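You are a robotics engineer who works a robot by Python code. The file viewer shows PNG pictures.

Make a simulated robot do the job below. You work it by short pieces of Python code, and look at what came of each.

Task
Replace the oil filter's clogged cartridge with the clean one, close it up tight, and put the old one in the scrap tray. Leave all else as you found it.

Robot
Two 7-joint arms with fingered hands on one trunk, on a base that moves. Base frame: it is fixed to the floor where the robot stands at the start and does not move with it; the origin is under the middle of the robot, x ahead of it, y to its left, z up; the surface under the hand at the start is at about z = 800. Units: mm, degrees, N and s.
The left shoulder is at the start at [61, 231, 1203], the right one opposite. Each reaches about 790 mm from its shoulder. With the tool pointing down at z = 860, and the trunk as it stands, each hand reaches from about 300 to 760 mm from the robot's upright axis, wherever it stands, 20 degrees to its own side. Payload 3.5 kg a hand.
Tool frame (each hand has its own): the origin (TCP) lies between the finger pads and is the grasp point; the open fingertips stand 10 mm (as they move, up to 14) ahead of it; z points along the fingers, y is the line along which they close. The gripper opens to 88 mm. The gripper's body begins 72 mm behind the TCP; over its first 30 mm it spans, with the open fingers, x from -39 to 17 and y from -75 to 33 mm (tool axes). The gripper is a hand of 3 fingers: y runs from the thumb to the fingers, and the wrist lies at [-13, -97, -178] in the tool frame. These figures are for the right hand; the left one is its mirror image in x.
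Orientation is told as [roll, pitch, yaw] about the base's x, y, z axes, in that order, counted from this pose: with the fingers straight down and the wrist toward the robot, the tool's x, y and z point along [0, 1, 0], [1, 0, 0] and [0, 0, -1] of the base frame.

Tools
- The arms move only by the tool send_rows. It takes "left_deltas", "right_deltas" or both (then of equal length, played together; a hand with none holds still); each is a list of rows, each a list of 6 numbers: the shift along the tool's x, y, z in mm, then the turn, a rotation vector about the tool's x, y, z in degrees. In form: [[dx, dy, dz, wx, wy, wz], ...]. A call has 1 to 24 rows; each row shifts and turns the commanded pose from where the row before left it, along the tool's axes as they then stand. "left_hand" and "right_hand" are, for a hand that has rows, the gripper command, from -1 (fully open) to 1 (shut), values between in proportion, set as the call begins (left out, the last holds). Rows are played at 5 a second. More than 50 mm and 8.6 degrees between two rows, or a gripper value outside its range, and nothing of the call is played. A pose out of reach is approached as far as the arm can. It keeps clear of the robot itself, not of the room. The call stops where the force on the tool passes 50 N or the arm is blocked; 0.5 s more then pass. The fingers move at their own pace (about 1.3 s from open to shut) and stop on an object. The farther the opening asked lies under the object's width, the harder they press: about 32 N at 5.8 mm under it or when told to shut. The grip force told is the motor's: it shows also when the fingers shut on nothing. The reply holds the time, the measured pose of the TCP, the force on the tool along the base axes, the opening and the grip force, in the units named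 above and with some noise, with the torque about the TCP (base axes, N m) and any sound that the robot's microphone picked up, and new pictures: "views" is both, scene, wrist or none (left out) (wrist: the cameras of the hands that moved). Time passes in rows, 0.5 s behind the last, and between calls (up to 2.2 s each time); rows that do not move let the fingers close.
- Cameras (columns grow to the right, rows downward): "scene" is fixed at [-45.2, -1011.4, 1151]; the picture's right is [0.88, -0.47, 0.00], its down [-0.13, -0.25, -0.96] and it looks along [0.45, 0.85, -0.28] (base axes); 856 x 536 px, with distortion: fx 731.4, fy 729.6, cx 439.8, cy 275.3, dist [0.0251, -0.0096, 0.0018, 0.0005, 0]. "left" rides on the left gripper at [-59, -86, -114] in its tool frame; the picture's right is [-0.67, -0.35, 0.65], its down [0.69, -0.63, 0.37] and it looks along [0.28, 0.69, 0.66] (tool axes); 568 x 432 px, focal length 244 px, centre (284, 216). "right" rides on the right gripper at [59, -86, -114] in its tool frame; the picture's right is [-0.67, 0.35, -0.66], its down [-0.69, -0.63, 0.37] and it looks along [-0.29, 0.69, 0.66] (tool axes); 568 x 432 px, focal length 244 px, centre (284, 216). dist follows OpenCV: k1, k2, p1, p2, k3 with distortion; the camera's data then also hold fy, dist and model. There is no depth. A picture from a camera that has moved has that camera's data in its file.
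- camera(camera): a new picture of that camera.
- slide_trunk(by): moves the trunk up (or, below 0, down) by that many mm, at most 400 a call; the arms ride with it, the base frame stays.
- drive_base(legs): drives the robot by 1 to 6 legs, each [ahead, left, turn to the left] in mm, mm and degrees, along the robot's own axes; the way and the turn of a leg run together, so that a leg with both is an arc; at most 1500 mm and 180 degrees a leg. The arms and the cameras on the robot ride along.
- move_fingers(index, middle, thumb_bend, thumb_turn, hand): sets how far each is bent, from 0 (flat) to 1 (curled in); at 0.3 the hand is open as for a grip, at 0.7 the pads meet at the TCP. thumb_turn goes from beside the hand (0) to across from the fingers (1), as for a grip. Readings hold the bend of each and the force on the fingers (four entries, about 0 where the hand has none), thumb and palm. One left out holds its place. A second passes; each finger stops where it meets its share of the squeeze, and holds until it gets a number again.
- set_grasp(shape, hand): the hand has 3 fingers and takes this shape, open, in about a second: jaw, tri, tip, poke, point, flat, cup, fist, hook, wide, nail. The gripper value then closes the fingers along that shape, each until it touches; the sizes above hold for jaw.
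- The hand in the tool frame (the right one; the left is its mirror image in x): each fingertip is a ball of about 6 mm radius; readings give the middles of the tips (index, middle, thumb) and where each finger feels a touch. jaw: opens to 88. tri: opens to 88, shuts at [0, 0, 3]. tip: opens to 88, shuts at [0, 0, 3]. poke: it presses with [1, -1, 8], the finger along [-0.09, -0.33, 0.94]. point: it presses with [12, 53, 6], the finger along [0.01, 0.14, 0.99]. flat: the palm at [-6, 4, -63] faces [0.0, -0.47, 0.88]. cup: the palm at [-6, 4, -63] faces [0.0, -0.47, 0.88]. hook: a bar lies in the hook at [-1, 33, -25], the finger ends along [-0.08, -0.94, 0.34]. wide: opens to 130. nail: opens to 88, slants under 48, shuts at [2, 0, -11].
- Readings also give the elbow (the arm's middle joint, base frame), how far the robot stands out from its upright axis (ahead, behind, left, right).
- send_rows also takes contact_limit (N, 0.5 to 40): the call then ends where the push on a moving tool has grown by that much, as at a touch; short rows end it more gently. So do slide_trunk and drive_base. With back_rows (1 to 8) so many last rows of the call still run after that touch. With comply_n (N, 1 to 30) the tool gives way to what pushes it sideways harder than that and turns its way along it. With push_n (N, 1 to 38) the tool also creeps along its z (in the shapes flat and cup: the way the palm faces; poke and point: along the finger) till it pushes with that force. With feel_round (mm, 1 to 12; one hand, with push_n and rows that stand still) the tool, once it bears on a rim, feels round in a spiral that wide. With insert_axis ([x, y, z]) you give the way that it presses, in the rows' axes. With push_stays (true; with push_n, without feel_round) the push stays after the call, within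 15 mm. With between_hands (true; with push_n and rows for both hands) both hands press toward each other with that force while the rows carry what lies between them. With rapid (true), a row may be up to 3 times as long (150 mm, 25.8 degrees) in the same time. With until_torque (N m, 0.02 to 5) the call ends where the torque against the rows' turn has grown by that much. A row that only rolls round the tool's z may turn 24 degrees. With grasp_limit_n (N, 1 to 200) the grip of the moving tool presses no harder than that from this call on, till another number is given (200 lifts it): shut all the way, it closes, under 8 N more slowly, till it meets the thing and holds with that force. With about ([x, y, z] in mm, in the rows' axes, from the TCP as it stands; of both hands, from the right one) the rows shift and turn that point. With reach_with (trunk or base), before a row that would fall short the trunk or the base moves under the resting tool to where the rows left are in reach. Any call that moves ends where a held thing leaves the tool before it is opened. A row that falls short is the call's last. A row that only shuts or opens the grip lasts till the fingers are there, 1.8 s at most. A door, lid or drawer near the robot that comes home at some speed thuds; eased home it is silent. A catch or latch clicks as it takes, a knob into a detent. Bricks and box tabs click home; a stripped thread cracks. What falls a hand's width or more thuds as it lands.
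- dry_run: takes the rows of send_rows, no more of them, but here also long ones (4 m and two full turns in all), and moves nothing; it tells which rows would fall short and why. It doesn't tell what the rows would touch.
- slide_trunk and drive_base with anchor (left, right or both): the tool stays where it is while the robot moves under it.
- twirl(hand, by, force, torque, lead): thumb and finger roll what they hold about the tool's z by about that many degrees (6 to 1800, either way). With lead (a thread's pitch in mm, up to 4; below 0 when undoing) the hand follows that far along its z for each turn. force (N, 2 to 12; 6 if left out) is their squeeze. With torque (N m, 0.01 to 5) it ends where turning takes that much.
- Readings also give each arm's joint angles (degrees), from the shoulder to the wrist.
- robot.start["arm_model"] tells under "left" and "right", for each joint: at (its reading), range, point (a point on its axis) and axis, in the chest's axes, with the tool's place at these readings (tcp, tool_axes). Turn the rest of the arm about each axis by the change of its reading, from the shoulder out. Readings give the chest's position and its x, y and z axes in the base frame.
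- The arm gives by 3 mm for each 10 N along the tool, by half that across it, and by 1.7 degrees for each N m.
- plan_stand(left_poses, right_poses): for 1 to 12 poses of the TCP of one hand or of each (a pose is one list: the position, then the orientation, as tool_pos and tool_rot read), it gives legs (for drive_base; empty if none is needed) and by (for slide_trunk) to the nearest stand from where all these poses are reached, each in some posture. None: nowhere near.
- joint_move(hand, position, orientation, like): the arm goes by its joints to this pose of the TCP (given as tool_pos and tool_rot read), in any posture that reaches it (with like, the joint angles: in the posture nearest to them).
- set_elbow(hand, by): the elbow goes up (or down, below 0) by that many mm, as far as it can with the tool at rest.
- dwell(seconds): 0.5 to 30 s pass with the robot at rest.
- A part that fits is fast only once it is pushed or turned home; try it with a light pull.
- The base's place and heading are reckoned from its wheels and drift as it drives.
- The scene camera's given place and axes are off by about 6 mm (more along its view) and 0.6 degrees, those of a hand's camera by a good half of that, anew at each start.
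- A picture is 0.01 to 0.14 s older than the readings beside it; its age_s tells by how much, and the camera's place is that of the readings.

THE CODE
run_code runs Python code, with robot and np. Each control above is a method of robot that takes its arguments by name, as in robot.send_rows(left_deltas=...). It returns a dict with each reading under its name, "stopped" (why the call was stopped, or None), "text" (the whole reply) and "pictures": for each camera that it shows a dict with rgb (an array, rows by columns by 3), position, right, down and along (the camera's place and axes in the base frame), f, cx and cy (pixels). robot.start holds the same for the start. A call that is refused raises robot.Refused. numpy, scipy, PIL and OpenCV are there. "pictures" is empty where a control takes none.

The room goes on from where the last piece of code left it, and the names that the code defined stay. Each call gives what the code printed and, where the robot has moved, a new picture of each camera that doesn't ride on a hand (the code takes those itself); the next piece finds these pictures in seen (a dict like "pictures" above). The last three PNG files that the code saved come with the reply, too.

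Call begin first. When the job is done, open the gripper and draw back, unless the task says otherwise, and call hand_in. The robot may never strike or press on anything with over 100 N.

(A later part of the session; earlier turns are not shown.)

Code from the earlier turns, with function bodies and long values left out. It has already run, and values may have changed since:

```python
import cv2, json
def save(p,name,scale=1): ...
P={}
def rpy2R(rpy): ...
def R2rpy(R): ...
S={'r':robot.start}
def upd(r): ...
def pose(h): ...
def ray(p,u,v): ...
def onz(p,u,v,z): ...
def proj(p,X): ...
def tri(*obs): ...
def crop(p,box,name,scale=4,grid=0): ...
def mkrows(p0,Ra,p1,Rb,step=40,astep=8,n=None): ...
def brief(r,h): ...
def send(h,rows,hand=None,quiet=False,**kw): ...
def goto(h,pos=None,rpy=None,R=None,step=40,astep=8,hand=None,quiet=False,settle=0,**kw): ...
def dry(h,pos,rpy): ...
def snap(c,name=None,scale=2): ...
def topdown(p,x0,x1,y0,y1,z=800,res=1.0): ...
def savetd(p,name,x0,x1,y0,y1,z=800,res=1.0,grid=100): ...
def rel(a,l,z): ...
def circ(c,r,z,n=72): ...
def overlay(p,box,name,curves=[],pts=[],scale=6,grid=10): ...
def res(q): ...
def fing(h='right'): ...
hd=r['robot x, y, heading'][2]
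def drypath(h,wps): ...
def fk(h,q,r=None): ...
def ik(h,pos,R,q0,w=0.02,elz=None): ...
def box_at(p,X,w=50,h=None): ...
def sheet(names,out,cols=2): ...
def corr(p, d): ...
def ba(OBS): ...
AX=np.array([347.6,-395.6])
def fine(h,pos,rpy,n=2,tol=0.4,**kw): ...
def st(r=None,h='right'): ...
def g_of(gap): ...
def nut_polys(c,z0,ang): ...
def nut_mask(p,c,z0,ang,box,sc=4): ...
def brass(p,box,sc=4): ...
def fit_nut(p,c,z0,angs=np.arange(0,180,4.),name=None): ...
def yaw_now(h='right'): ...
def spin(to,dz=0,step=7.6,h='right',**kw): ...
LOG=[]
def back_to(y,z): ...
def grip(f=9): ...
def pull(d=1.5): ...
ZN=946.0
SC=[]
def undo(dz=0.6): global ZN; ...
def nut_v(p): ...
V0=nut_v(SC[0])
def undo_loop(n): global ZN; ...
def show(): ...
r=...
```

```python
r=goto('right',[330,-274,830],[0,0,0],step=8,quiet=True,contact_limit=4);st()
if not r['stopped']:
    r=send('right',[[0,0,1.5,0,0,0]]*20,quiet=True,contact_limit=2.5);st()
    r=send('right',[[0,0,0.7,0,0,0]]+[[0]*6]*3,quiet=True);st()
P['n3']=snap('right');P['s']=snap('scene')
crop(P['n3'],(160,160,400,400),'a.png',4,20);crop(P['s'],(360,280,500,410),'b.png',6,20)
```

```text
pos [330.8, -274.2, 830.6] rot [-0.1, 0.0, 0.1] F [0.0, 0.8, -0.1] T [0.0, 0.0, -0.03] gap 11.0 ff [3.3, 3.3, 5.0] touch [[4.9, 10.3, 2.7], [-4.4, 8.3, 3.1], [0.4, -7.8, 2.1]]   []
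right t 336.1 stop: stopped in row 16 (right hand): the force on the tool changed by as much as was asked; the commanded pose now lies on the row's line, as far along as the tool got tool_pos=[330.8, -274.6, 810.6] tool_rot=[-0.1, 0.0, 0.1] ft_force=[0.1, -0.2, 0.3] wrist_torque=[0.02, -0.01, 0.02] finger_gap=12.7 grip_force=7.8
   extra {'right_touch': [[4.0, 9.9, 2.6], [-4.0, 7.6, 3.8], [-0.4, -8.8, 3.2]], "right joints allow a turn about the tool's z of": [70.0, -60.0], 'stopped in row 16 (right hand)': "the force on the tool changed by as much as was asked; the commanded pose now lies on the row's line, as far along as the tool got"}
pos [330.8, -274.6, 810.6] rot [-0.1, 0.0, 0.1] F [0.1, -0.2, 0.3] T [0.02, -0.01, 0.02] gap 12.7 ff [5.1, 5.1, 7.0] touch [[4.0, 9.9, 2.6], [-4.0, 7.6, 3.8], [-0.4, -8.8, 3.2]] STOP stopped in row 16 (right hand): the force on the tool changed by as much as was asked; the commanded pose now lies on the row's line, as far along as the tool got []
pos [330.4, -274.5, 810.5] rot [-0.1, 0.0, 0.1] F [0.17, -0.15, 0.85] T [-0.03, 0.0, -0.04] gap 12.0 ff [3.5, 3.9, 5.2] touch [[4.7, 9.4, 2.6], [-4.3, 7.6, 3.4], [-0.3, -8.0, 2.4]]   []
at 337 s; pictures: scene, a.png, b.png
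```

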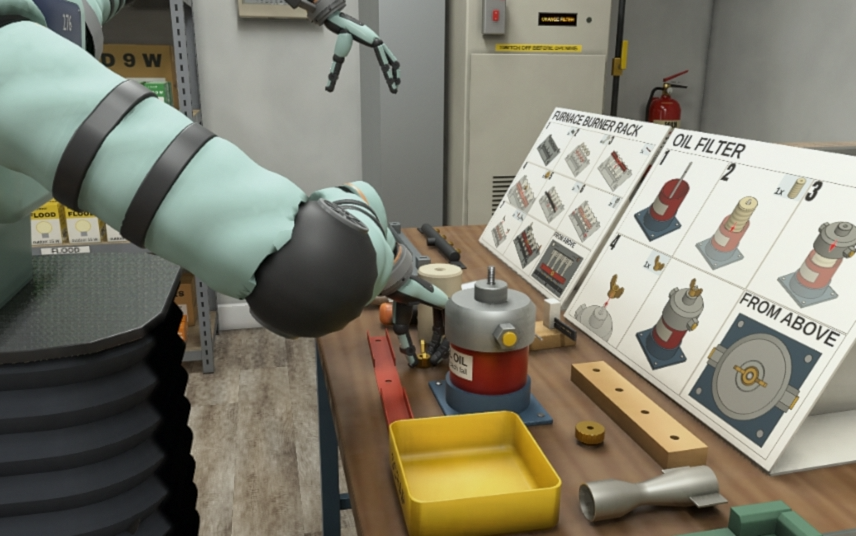

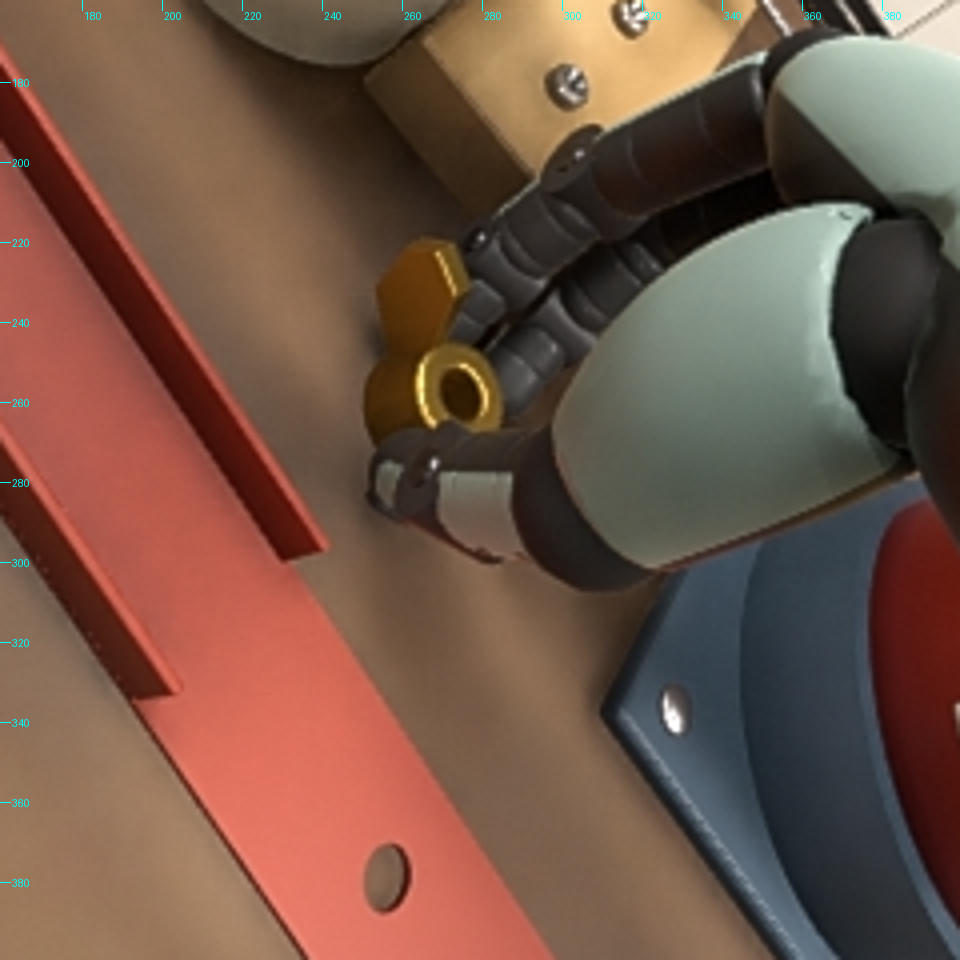

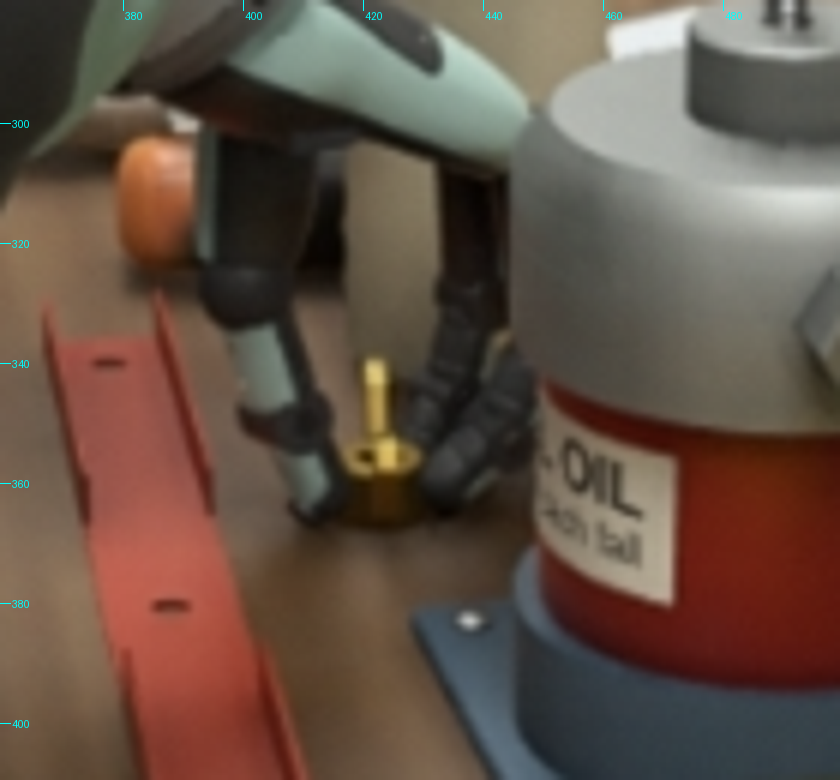

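```python
NUT_SET=pose('right')
send('right',[[0]*6]*2,hand=g_of(30),quiet=True);st()
P['n4']=snap('right')
send('right',[[0,0,-8,0,0,0]]*5,quiet=True)
P['n5']=snap('right');crop(P['n5'],(160,160,400,400),'a.png',4,20)
goto('right',[325,-280,1040],[0,0,0],step=30,quiet=True);st()
goto('right',[290,-480,1050],[0,0,hd],step=30,quiet=True);st()
goto('right',[250,-660,1060],[0,0,hd-15],step=30,quiet=True);st()
print(S['r']['right_joint angles'],S['r']['right_elbow'],S['r']['left_joint angles'],S['r']['left_elbow'],S['r']['left_tool_pos'],S['r']['left_tool_rot'])
for y in (-50,-70):
    drypath('left',[([400,-100,1090],[0,0,-35]),([*AX,1060],[0,0,y]),([*AX,931],[0,0,y])])
for elz in (1100,1180,1260):
    q,e=ik('left',np.array([*AX,931]),rpy2R([0,0,-55]),np.array([75,30,-60,90,80,-90,90.]),elz=elz);print(elz,q.round(),round(e,1),fk('left',q)[2][3].round())
```

```text
pos [330.8, -274.4, 810.4] rot [-0.1, 0.0, 0.1] F [0.24, -0.19, 0.54] T [0.05, 0.01, 0.03] gap 31.8 ff [0.0, 0.6, 0.1] touch [None, [-6.9, 38.8, -5.7], None]   []
pos [325.0, -281.1, 1039.6] rot [-0.1, 0.0, 0.1] F [-0.1, 0.8, -0.4] T [0.02, 0.0, 0.0] gap 31.8 ff [0.0, 0.1, 0.0] touch None   []
pos [291.6, -480.1, 1050.0] rot [0.1, 0.1, -14.6] F [0.0, 0.2, -0.2] T [0.03, -0.01, -0.01] gap 31.8 ff [0.1, 0.0, 0.1] touch None   []
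pos [247.7, -660.9, 1062.1] rot [0.2, 0.1, -29.5] F [0.7, 0.8, 0.2] T [-0.03, 0.01, -0.02] gap 31.8 ff [0.1, 0.1, 0.0] touch None   []
[43.7, 93.2, -27.4, 120.7, 93.7, -88.3, 86.1] [-108.1, -729.1, 1216.2] [-46.9, 106.0, 60.5, 109.2, 117.6, -64.7, 31.3] [81.1, 312.3, 1272.7] [411.5, 112.3, 1109.1] [-0.4, 0.1, -24.7]
3 every row is in reach
4 every row is in reach
1100 [ 76.  23. -66.  90.  70. -77.  65.] 0.0 [ 293.  -22. 1100.]
1180 [ 92.  27. -87.  90.  73. -59.  72.] 0.0 [ 306.  -31. 1180.]
1260 [ 109.   24. -109.   90.   75.  -39.   80.] 0.0 [ 291.  -65. 1260.]
at 345 s; pictures: scene, a.png
```

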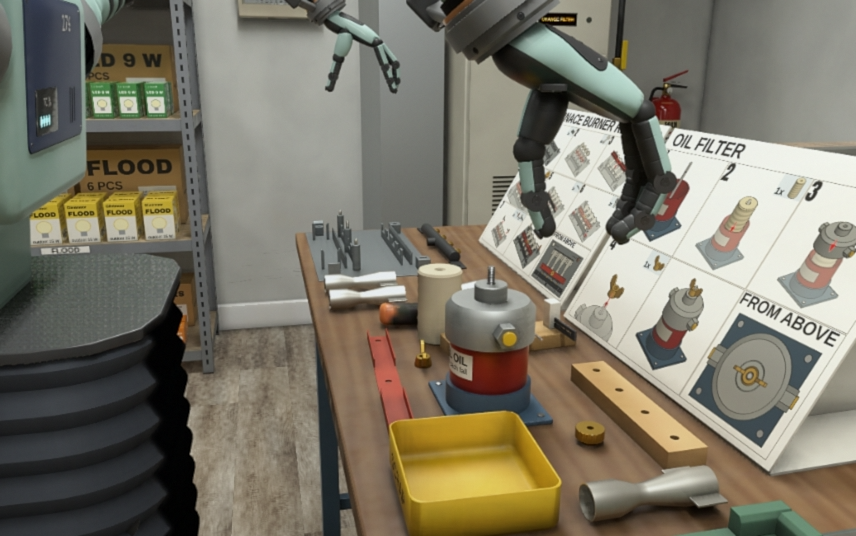

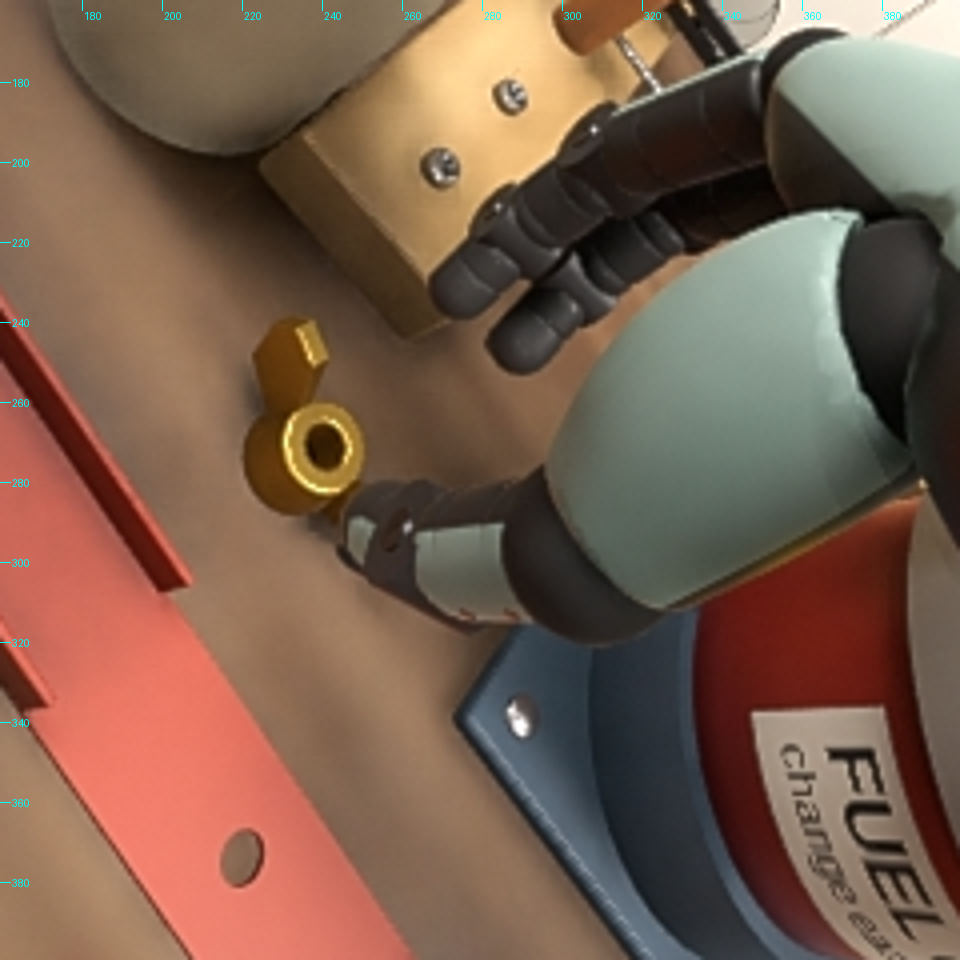

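```python
r=upd(robot.set_grasp(shape='tri',hand='left'))
send('left',[[0]*6]*2,hand=g_of(54),quiet=True)
goto('left',[400,-100,1090],[0,0,-35],step=30,quiet=True);st(h='left')
goto('left',[*AX,1050],[0,0,-55],step=30,quiet=True);st(h='left');print(S['r']['left_joint angles'],S['r']['left_elbow'])
goto('left',[*AX,975],[0,0,-55],step=20,quiet=True)
fine('left',np.array([*AX,970]),[0,0,-55]);st(h='left');print(S['r']['left_joint angles'],S['r']['left_elbow'])
P['l20']=snap('left');P['s']=snap('scene')
cv=[circ(AX,17,935),circ(AX,17,920),circ(AX,3,953.5)]
overlay(P['l20'],(220,170,420,370),'a.png',cv,[],5,20);crop(P['s'],(420,180,570,360),'b.png',5,20)
```

```text
pos [398.9, -99.2, 1090.9] rot [0.2, 0.2, -35.1] F [-0.6, 0.3, -0.7] T [-0.01, -0.04, 0.01] gap 52.7 ff [0.1, 0.0, 0.1] touch None   []
pos [382.9, -177.3, 1080.2] rot [0.0, -0.3, -40.4] F [-1.2, -0.6, -0.2] T [0.02, 0.02, -0.04] gap 52.7 ff [0.0, 0.1, 0.0] touch None   ['left hand out of reach, approached as far as the arm can: row 4 (row 4: joint 1, 2 at its end (1 is at the shoulder); short by 30.0 mm and 2.0 degrees)']
[-66.1, 146.6, 82.6, 111.5, 98.3, -56.9, 64.2] [221.2, 160.4, 1311.3]
pos [385.0, -178.9, 1079.0] rot [0.0, -0.3, -40.4] F [0.1, -0.4, -0.4] T [-0.02, -0.03, 0.0] gap 52.7 ff [0.0, 0.1, 0.0] touch None   ['left hand out of reach, approached as far as the arm can: row 1 (row 1: joint 1, 2 at its end (1 is at the shoulder); short by 35.0 mm and 2.0 degrees)']
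[-66.1, 146.6, 82.6, 111.5, 98.3, -56.8, 64.1] [219.0, 162.2, 1312.3]
at 353 s; pictures: scene, a.png, b.png
```

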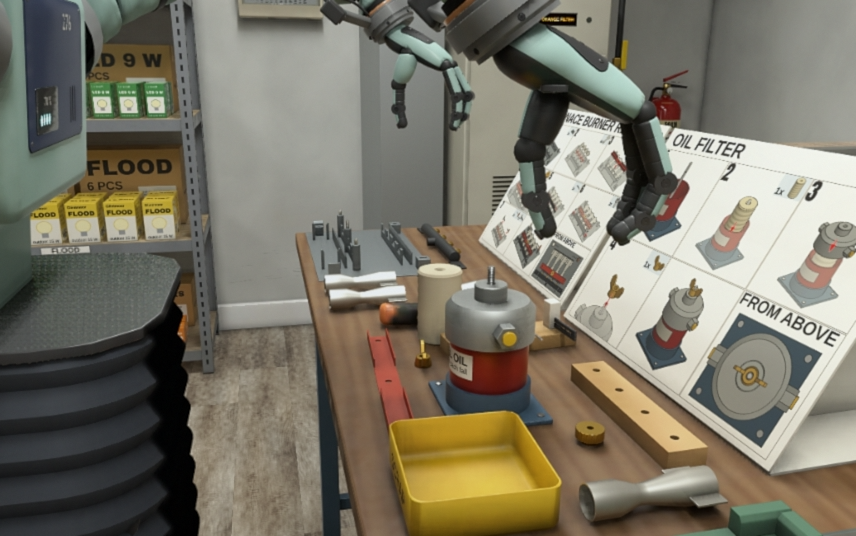

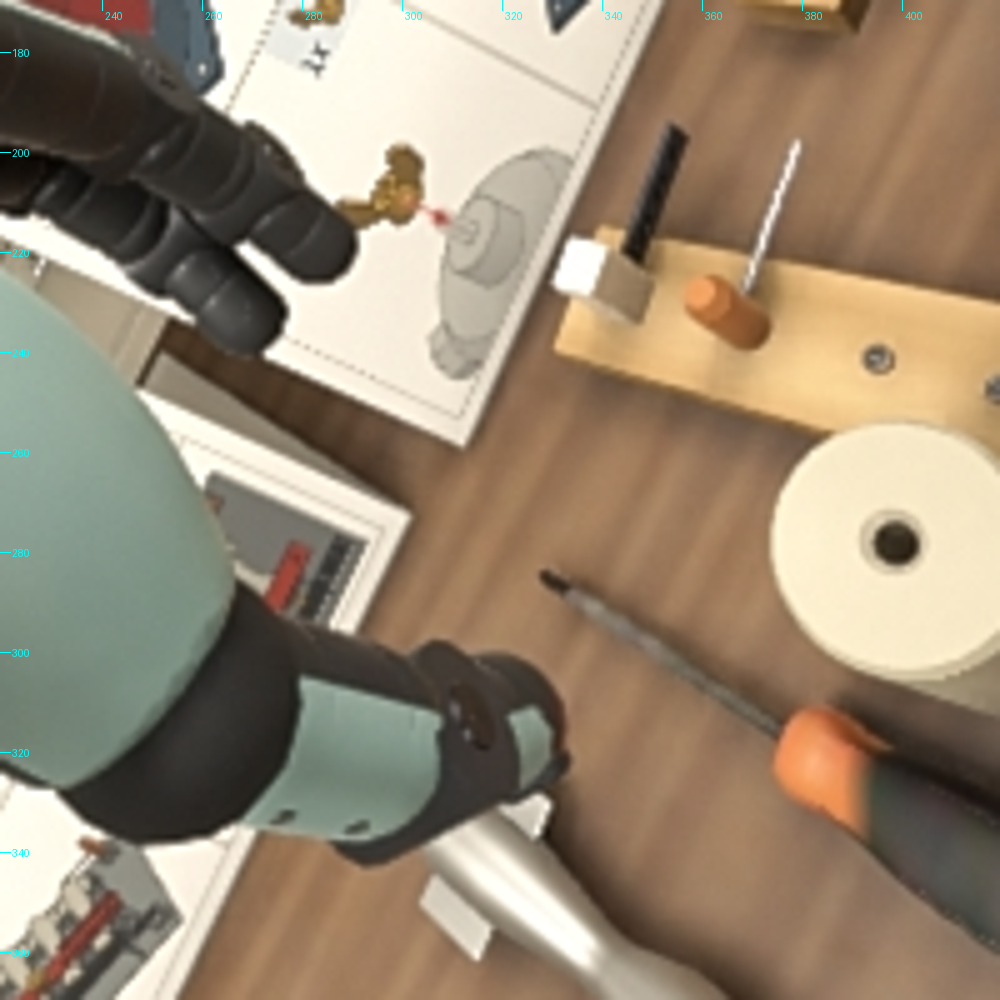

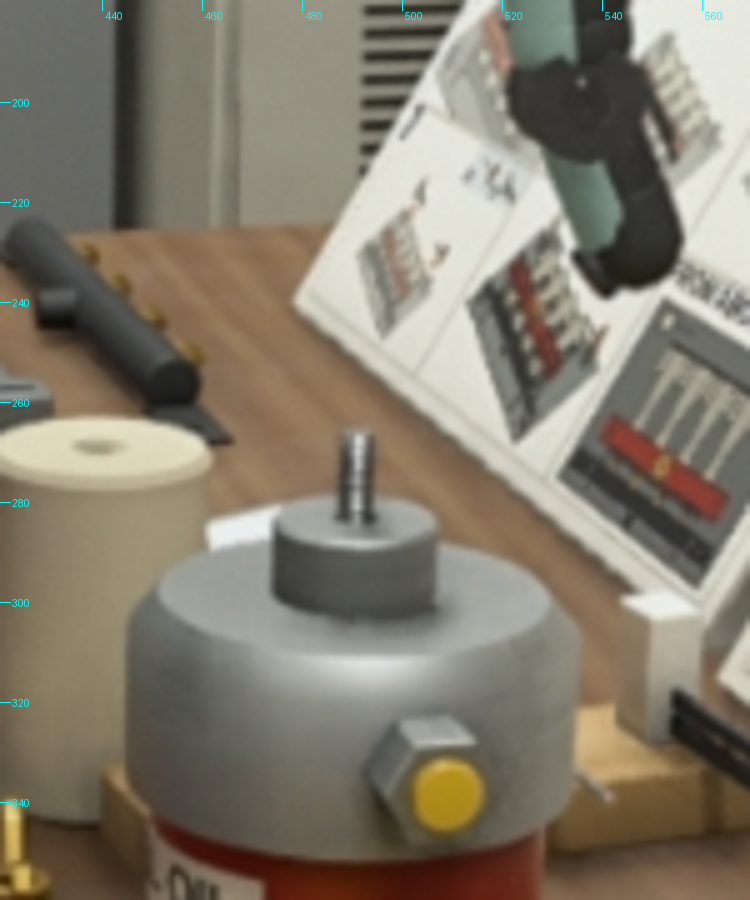

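```python
class Short(Exception): pass
_send=send
def send(h,rows,hand=None,quiet=False,**kw):
    r=_send(h,rows,hand,quiet,**kw)
    k=[k for k in r if 'out of reach' in k]
    if k: raise Short(str(r[k[0]])+str(r[h+'_tool_pos']))
    return r
goto('left',[400,0,1110],[0,0,-25],step=30,quiet=True)
tp=rel(470,340,1130);tr=[0,0,hd]
goto('left',tp,tr,step=30,quiet=True)
qc=np.array(S['r']['left_joint angles']);print(qc,S['r']['left_elbow'])
q,e=ik('left',tp,rpy2R(tr),np.array([53,85,-17,117,109,-108,82.]),elz=1180);print(q.round(),e)
for s in np.linspace(0,1,7):
    p,Rq,pts=fk('left',qc+(q-qc)*s);print(p.round(),R2rpy(Rq).round(),pts[3].round())
```

```text
[-42.3 121.5  58.5 111.2 109.9 -66.2  61.8] [129.6, 261.6, 1320.1]
[  47.   81.  -12.  117.  108. -107.   75.] 0.002999130381264031
[ 425.   27. 1131.] [ -0.   0. -14.] [ 131.  265. 1319.]
[ 424.   77. 1148.] [ 1. -2. -8.] [ 106.  288. 1305.]
[ 419.  110. 1151.] [ 0. -2. -4.] [  95.  305. 1278.]
[ 417.  120. 1144.] [-1. -2. -2.] [  99.  314. 1246.]
[ 419.  107. 1133.] [-3. -1. -4.] [ 118.  313. 1214.]
[ 424.   73. 1127.] [-3.  0. -8.] [ 151.  299. 1190.]
[ 428.   25. 1130.] [  0.   0. -15.] [ 191.  273. 1180.]
at 356 s; pictures: scene
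```

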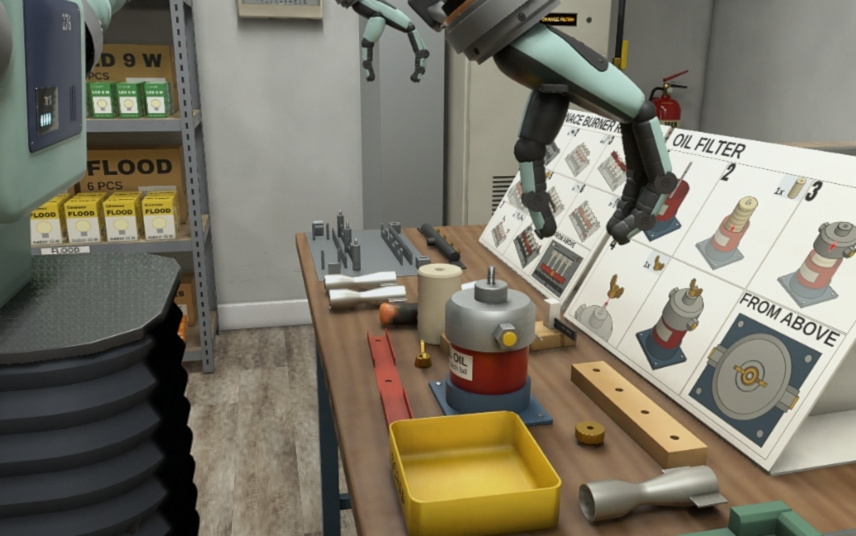

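```python
r=upd(robot.joint_move(hand='left',position=[float(v) for v in tp],orientation=tr,like=[float(v) for v in q]));st(h='left');print(r['left_joint angles'],r['left_elbow'])
assert r['left_joint angles'][0]>20
goto('left',[400,-100,1090],[0,0,-35],step=30,quiet=True);st(h='left')
goto('left',[*AX,1050],[0,0,-55],step=30,quiet=True);st(h='left');print(S['r']['left_joint angles'],S['r']['left_elbow'])
goto('left',[*AX,975],[0,0,-55],step=20,quiet=True)
fine('left',np.array([*AX,970]),[0,0,-55]);st(h='left');print(S['r']['left_joint angles'],S['r']['left_elbow'])
P['l20']=snap('left');P['s']=snap('scene')
cv=[circ(AX,17,935),circ(AX,17,920),circ(AX,3,953.5)]
overlay(P['l20'],(220,170,420,370),'a.png',cv,[],5,20);crop(P['s'],(420,180,570,360),'b.png',5,20)
```

```text
pos [426.4, 25.4, 1129.5] rot [0.3, 0.2, -14.9] F [-0.1, 1.2, 0.3] T [0.01, 0.0, 0.0] gap 52.7 ff [0.1, 0.1, 0.0] touch None   []
[47.0, 83.4, -14.4, 117.3, 107.2, -103.3, 74.1] [181.9, 279.3, 1196.4]
pos [402.0, -102.9, 1090.9] rot [0.0, 0.0, -34.8] F [-0.2, -0.2, 0.0] T [-0.01, -0.03, 0.01] gap 52.7 ff [0.1, 0.0, 0.1] touch None   []
pos [348.6, -394.6, 1050.6] rot [-0.1, -0.4, -55.1] F [-0.3, 0.1, 0.0] T [-0.03, -0.02, 0.01] gap 52.7 ff [0.1, 0.0, 0.0] touch None   []
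[78.7, 19.9, -46.8, 93.4, 82.6, -101.7, 67.4] [294.5, -40.4, 1120.2]
pos [348.8, -395.7, 970.6] rot [0.3, 0.2, -55.2] F [0.3, 0.8, -0.6] T [-0.03, -0.01, -0.03] gap 52.7 ff [0.1, 0.1, 0.0] touch None   []
[70.3, 18.2, -51.5, 92.5, 71.3, -93.3, 62.7] [279.1, -33.6, 1070.8]
at 366 s; pictures: scene, a.png, b.png
```

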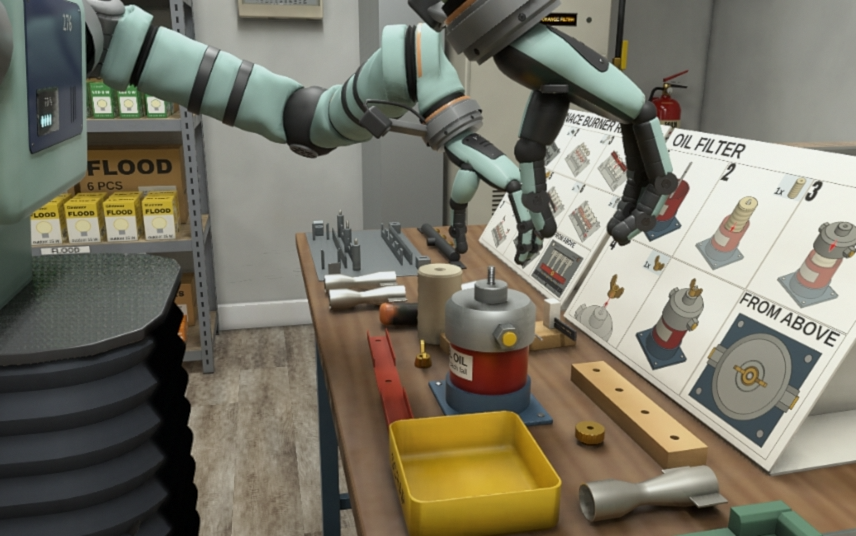

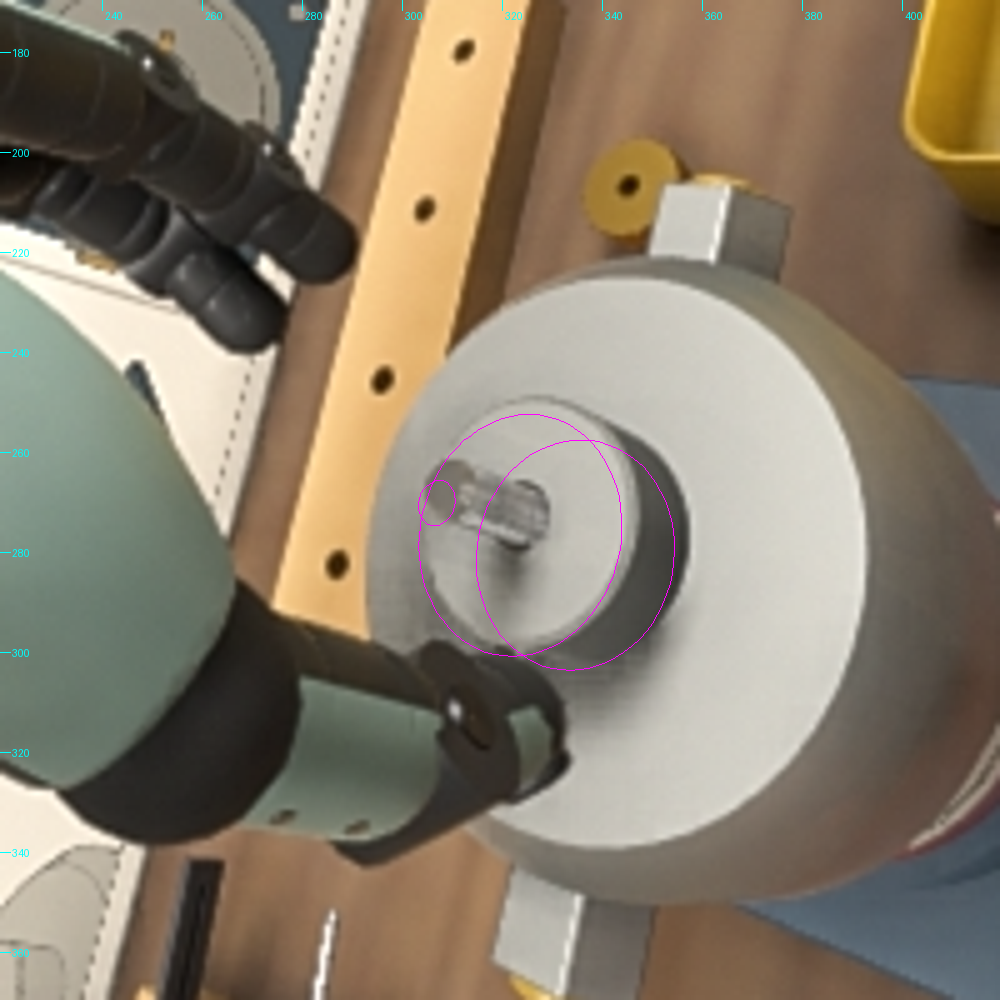

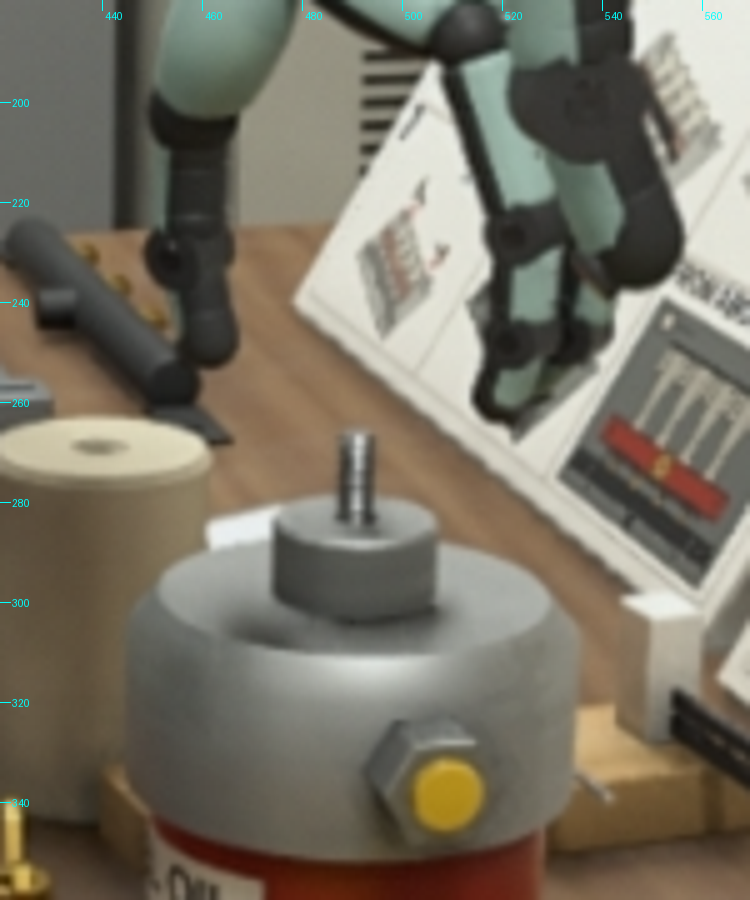

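```python
goto('left',[*AX,940],[0,0,-55],step=6,quiet=True,contact_limit=4)
fine('left',np.array([*AX,938]),[0,0,-55]);st(h='left')
r=send('left',[[0,0,1,0,0,0]]*12,quiet=True,contact_limit=2.5);st(h='left')
send('left',[[0,0,-0.7,0,0,0],[0]*6],quiet=True)
r=send('left',[[0]*6]*4,hand=1,grasp_limit_n=16,quiet=True);st(h='left');fing('left')
P['l21']=snap('left');P['s21']=snap('scene')
crop(P['l21'],(220,170,420,370),'a.png',5,20);crop(P['s21'],(420,220,570,400),'b.png',5,20)
```

```text
pos [347.8, -395.5, 937.7] rot [0.0, 0.0, -54.8] F [0.4, 0.2, 0.9] T [0.0, 0.02, -0.03] gap 52.7 ff [0.0, 0.0, 0.0] touch None   []
left t 372.1 stop: stopped in row 12 (left hand): the force on the tool changed by as much as was asked; the commanded pose now lies on the row's line, as far along as the tool got tool_pos=[348.6, -395.0, 928.9] tool_rot=[0.0, -0.1, -54.8] ft_force=[0.4, 0.1, 0.4] wrist_torque=[-0.01, 0.03, 0.0] finger_gap=53.4 grip_force=0.2
   extra {"left joints allow a turn about the tool's z of": [100.0, -80.0], 'stopped in row 12 (left hand)': "the force on the tool changed by as much as was asked; the commanded pose now lies on the row's line, as far along as the tool got"}
pos [348.6, -395.0, 928.9] rot [0.0, -0.1, -54.8] F [0.4, 0.1, 0.4] T [-0.01, 0.03, 0.0] gap 53.4 ff [0.0, 0.1, 0.0] touch None STOP stopped in row 12 (left hand): the force on the tool changed by as much as was asked; the commanded pose now lies on the row's line, as far along as the tool got []
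pos [347.4, -396.5, 930.6] rot [0.0, -0.1, -54.9] F [-0.06, -0.1, 0.11] T [0.0, -0.04, -0.03] gap 25.2 ff [6.4, 7.8, 13.7] touch [[-6.6, 17.0, 2.6], [6.7, 16.3, 3.9], [-0.8, -16.0, 2.0]]   []
{'left_finger_gap': 25.2, 'left_shape': 'tri', 'left_bend': [0.58, 0.58, 0.58, 1.0], 'left_finger forces': [6.4, 7.8, 0.0, 0.1, 13.7, 0.0], 'left_fingertips': [[-7.4, 19.2, 2.7], [8.1, 19.0, 4.4], [0.5, -20.6, 2.0]], 'left_touch': [[-6.6, 17.0, 2.6], [6.7, 16.3, 3.9], [-0.8, -16.0, 2.0]]}
at 375 s; pictures: scene, a.png, b.png
```

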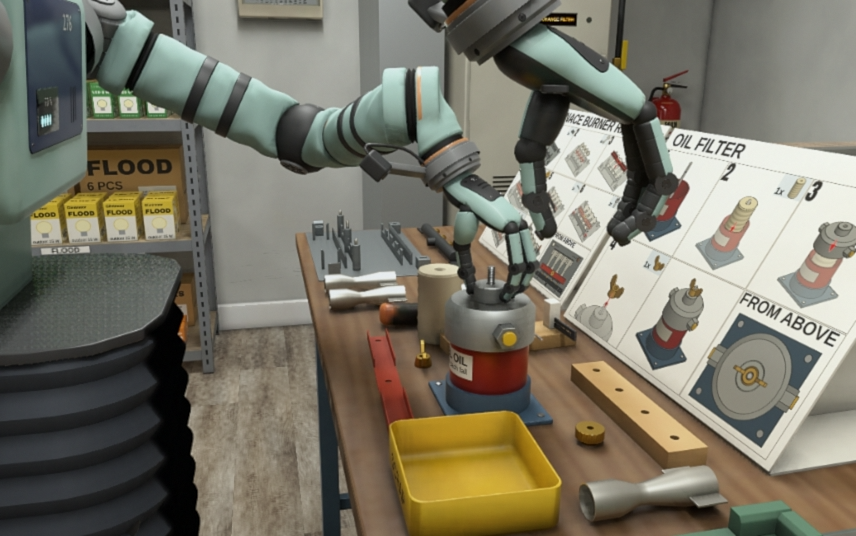

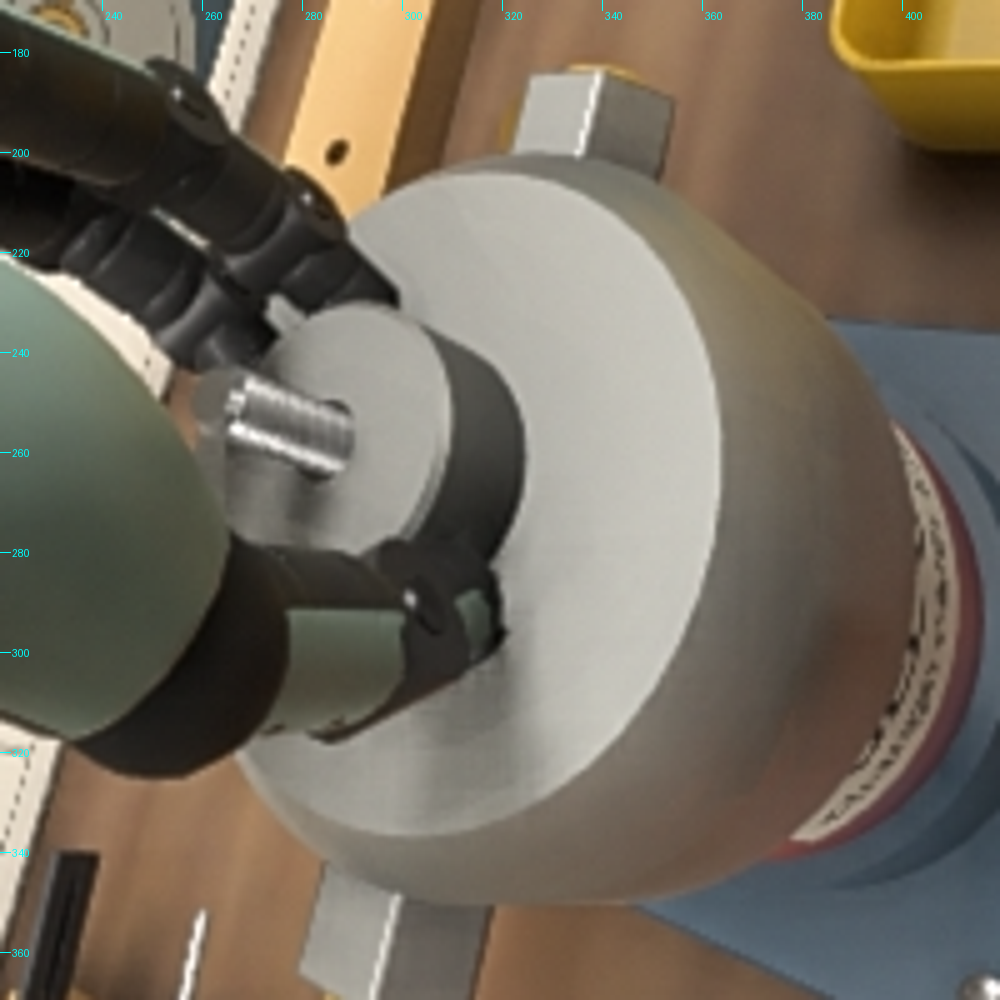

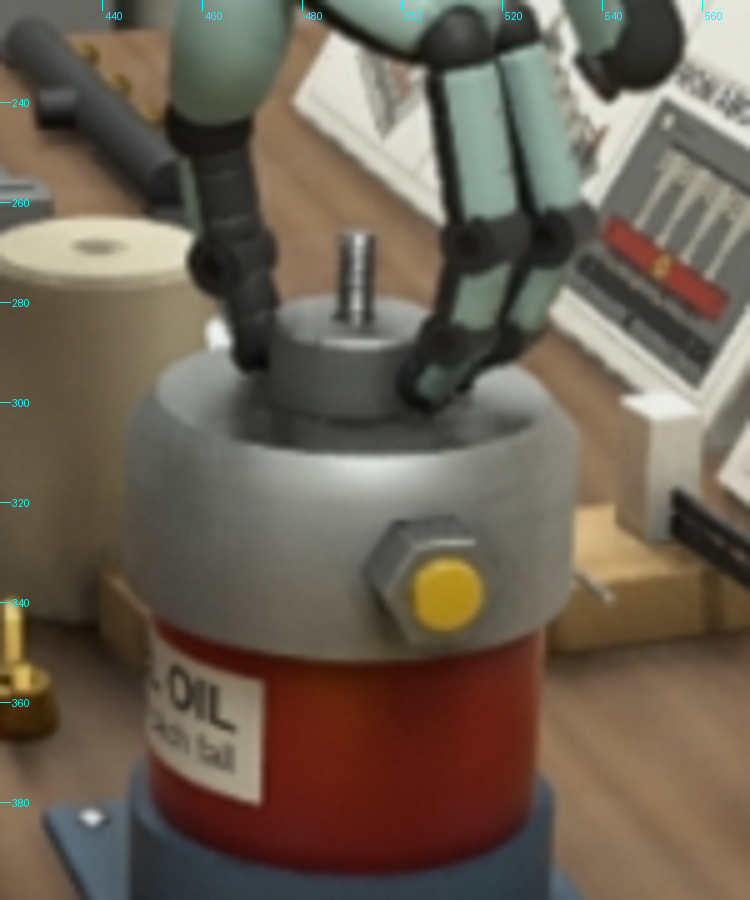

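```python
LID_SEAT=pose('left');print(LID_SEAT[0],R2rpy(LID_SEAT[1]))
LIDP=[]
for i,(d,n) in enumerate([(1.5,4),(3,5),(4,5)]):
    r=send('left',[[0,0,-d,0,0,0]]*n+[[0]*6]*3,quiet=True,contact_limit=10);st(h='left')
    s=snap('scene');l=snap('left');LIDP.append((pose('left'),s,l))
    crop(s,(420,200,570,400),f'/tmp/t/{i}.bmp',4,20);crop(l,(240,170,440,370),f'/tmp/t/{i+3}.bmp',3,20)
    if r['stopped']:break
sheet([f'/tmp/t/{k}.bmp' for k in range(6)],'b.png',3)
```

```text
[ 347.4 -396.5  930.6] [-3.18055468e-15 -1.00000000e-01 -5.49000000e+01]
pos [347.9, -395.5, 934.0] rot [0.0, 0.0, -54.8] F [-0.2, 0.05, -3.67] T [0.01, 0.01, 0.0] gap 24.9 ff [6.1, 7.4, 13.5] touch [[-5.7, 16.3, 2.4], [6.4, 15.9, 3.1], [-1.5, -16.2, 2.9]]   []
pos [348.2, -394.8, 950.4] rot [0.0, 0.0, -54.8] F [0.18, 0.01, -4.2] T [0.02, -0.02, 0.01] gap 24.9 ff [6.2, 7.4, 13.5] touch [[-5.9, 15.6, 2.3], [6.2, 16.2, 3.8], [-1.4, -15.6, 3.0]]   []
pos [348.9, -395.0, 969.0] rot [0.0, 0.0, -54.8] F [-0.02, 0.16, -3.99] T [0.03, -0.02, 0.02] gap 24.9 ff [7.8, 9.4, 15.0] touch [[-6.5, 15.3, 2.6], [4.6, 15.4, 3.7], [-1.1, -15.8, 1.6]]   []
at 380 s; pictures: scene, b.png
```

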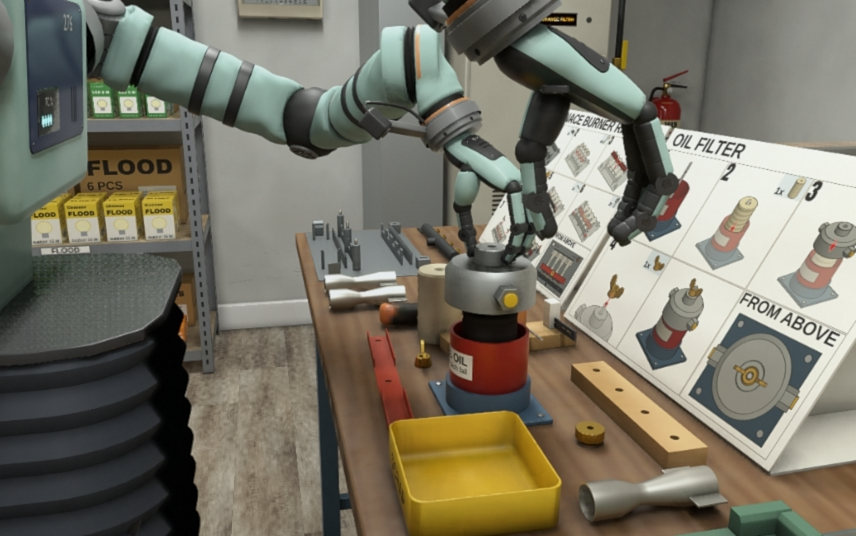

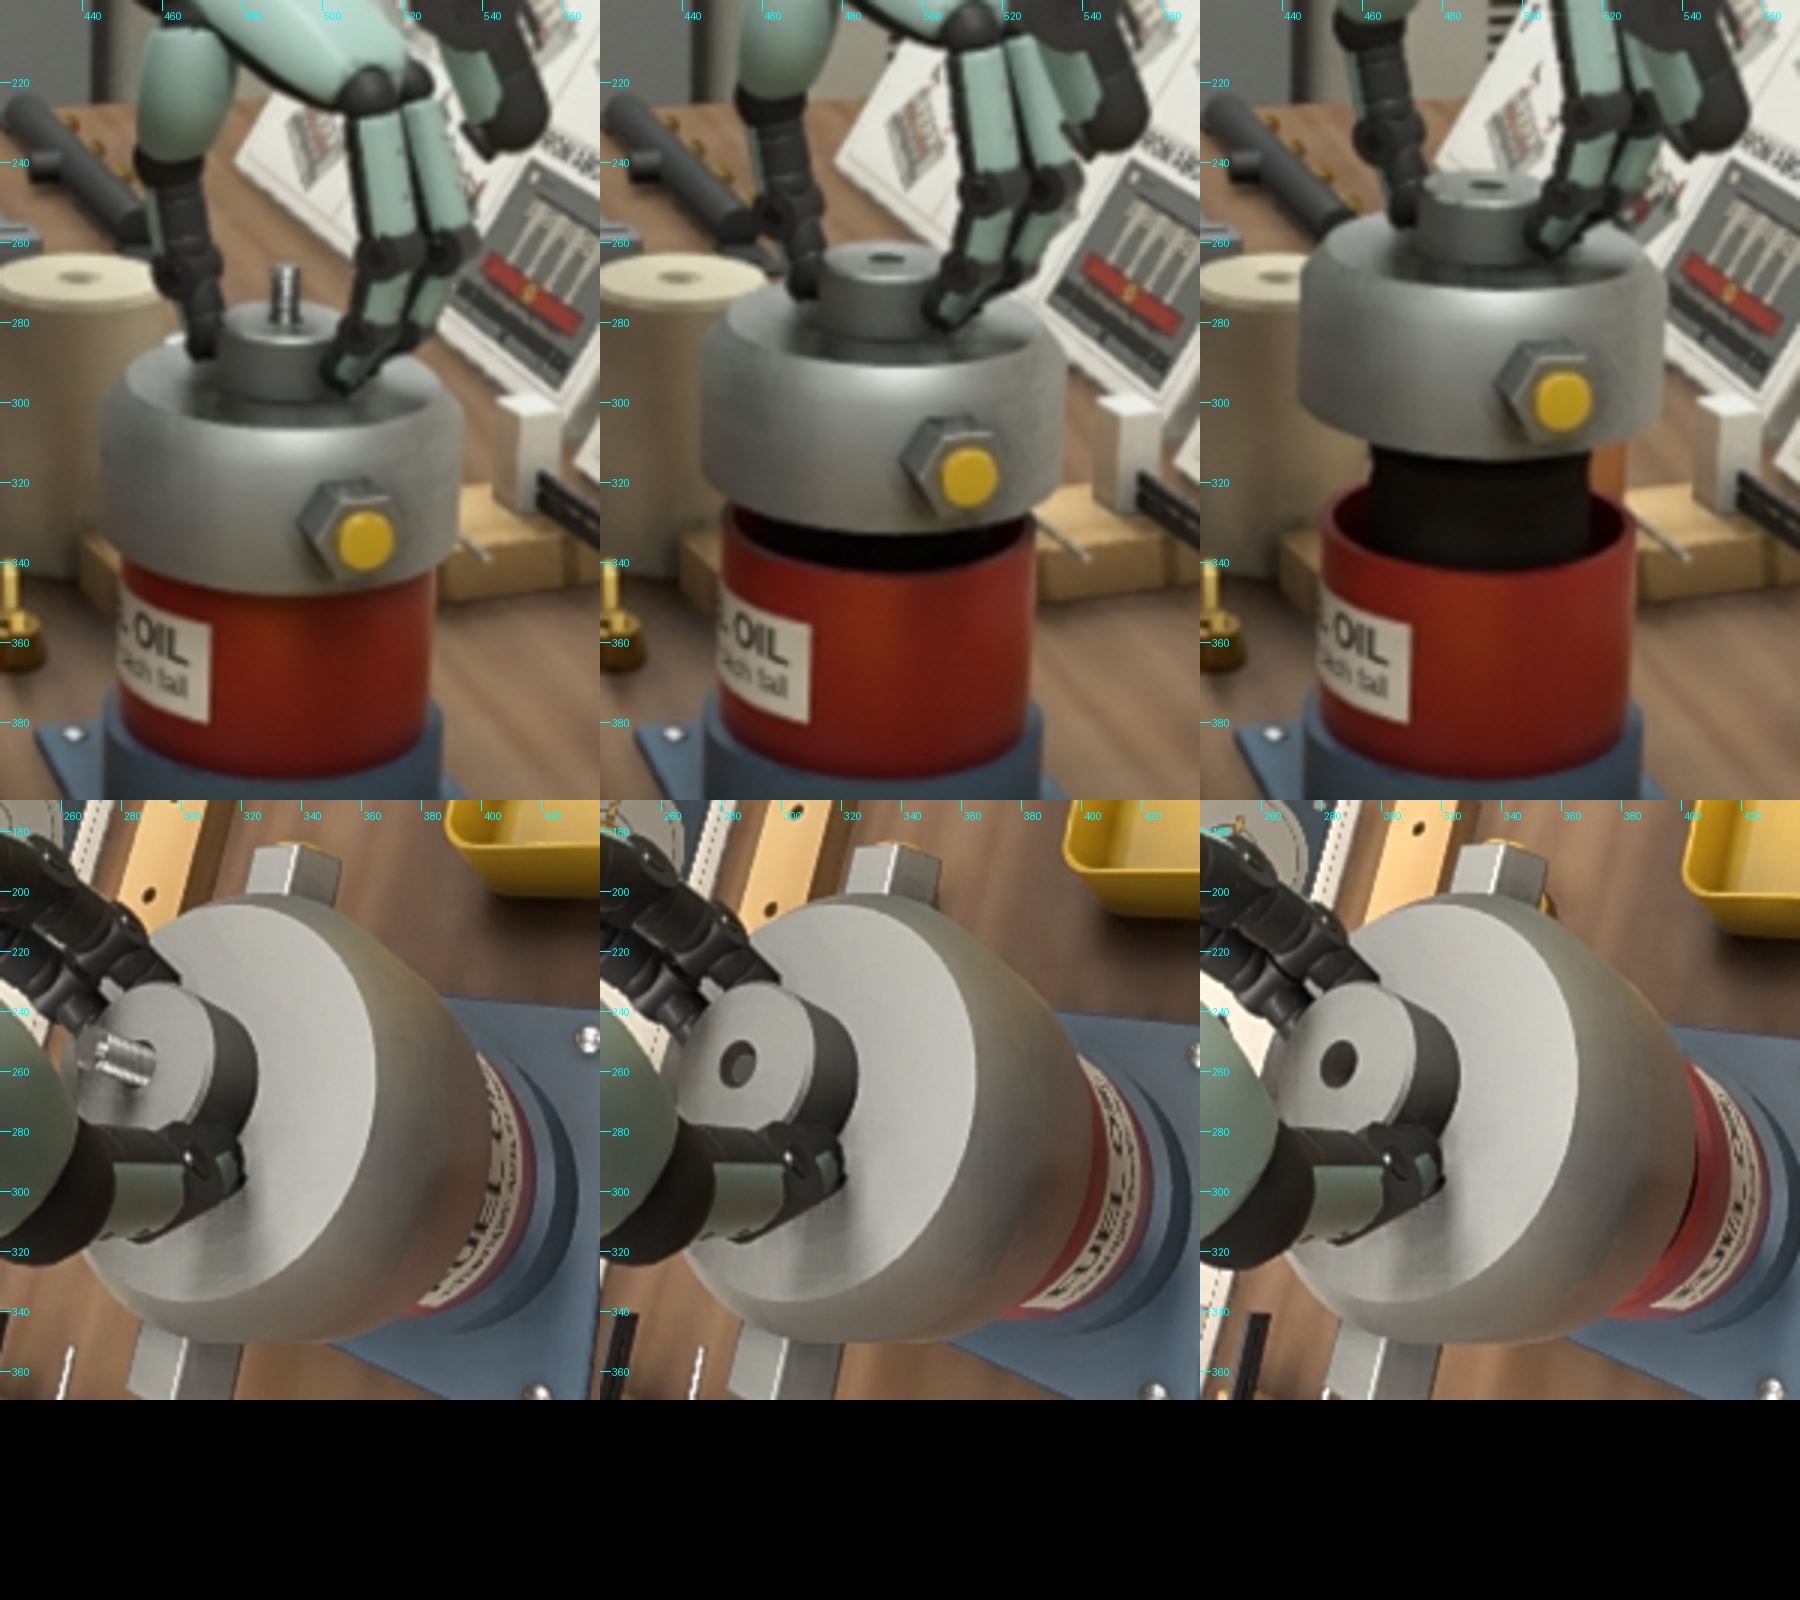

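```python
r=send('left',[[0,0,-4,0,0,0]]*5+[[0]*6]*3,quiet=True,contact_limit=10);st(h='left');LIDP.append((pose('left'),snap('scene'),snap('left')))
r=send('left',[[0,0,-6,0,0,0]]*8+[[0]*6]*2,quiet=True,contact_limit=10);st(h='left');LIDP.append((pose('left'),snap('scene'),snap('left')))
assert not r['stopped'] and r['left_tool_pos'][2]>1030
goto('left',[420,-150,1040],[0,0,-45],step=12,astep=3,quiet=True);st(h='left')
goto('left',[490,10,1030],[0,0,-30],step=12,astep=3,quiet=True);st(h='left')
goto('left',[490,10,950],[0,0,-30],step=12,astep=3,quiet=True,settle=2);st(h='left');print(S['r']['left_joint angles'],S['r']['left_elbow'])
P['l22']=snap('left','a.png')
crop(LIDP[-1][1],(420,180,570,420),'b.png',5,20)
```

```text
pos [347.2, -396.1, 991.3] rot [0.0, 0.0, -54.8] F [-0.42, 0.05, -4.0] T [0.03, 0.01, 0.01] gap 24.9 ff [7.9, 9.5, 15.1] touch [[-6.0, 16.5, 2.9], [5.5, 16.1, 3.8], [-1.8, -16.3, 1.8]]   []
pos [346.7, -394.9, 1038.9] rot [0.0, 0.0, -54.8] F [-0.09, 0.12, -4.16] T [-0.01, 0.05, 0.02] gap 25.0 ff [8.0, 9.3, 15.0] touch [[-6.8, 17.3, 3.8], [4.4, 16.1, 3.1], [-1.6, -15.7, 2.3]]   []
pos [422.3, -149.8, 1038.2] rot [0.0, 0.3, -45.0] F [-0.3, 0.6, -3.6] T [0.01, 0.02, 0.02] gap 25.1 ff [7.4, 9.1, 14.3] touch [[-4.8, 16.7, 3.3], [5.5, 15.3, 4.0], [-2.0, -17.0, 2.0]]   []
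pos [489.9, 10.3, 1029.2] rot [-0.1, -0.3, -30.0] F [-0.8, 0.7, -4.4] T [0.03, -0.01, 0.02] gap 25.0 ff [7.9, 8.2, 13.9] touch [[-5.2, 15.5, 3.0], [6.6, 14.5, 3.7], [-0.6, -16.5, 1.6]]   []
pos [488.9, 8.6, 950.2] rot [-0.1, -0.3, -30.0] F [0.54, 0.16, -4.44] T [-0.01, 0.01, -0.03] gap 24.8 ff [7.9, 8.1, 13.8] touch [[-4.5, 14.9, 2.0], [6.1, 16.0, 3.0], [-0.2, -16.3, 2.1]]   []
[32.9, 62.8, -17.1, 102.5, 83.2, -80.6, 37.7] [188.2, 244.9, 1070.5]
at 396 s; pictures: scene, a.png, b.png
```

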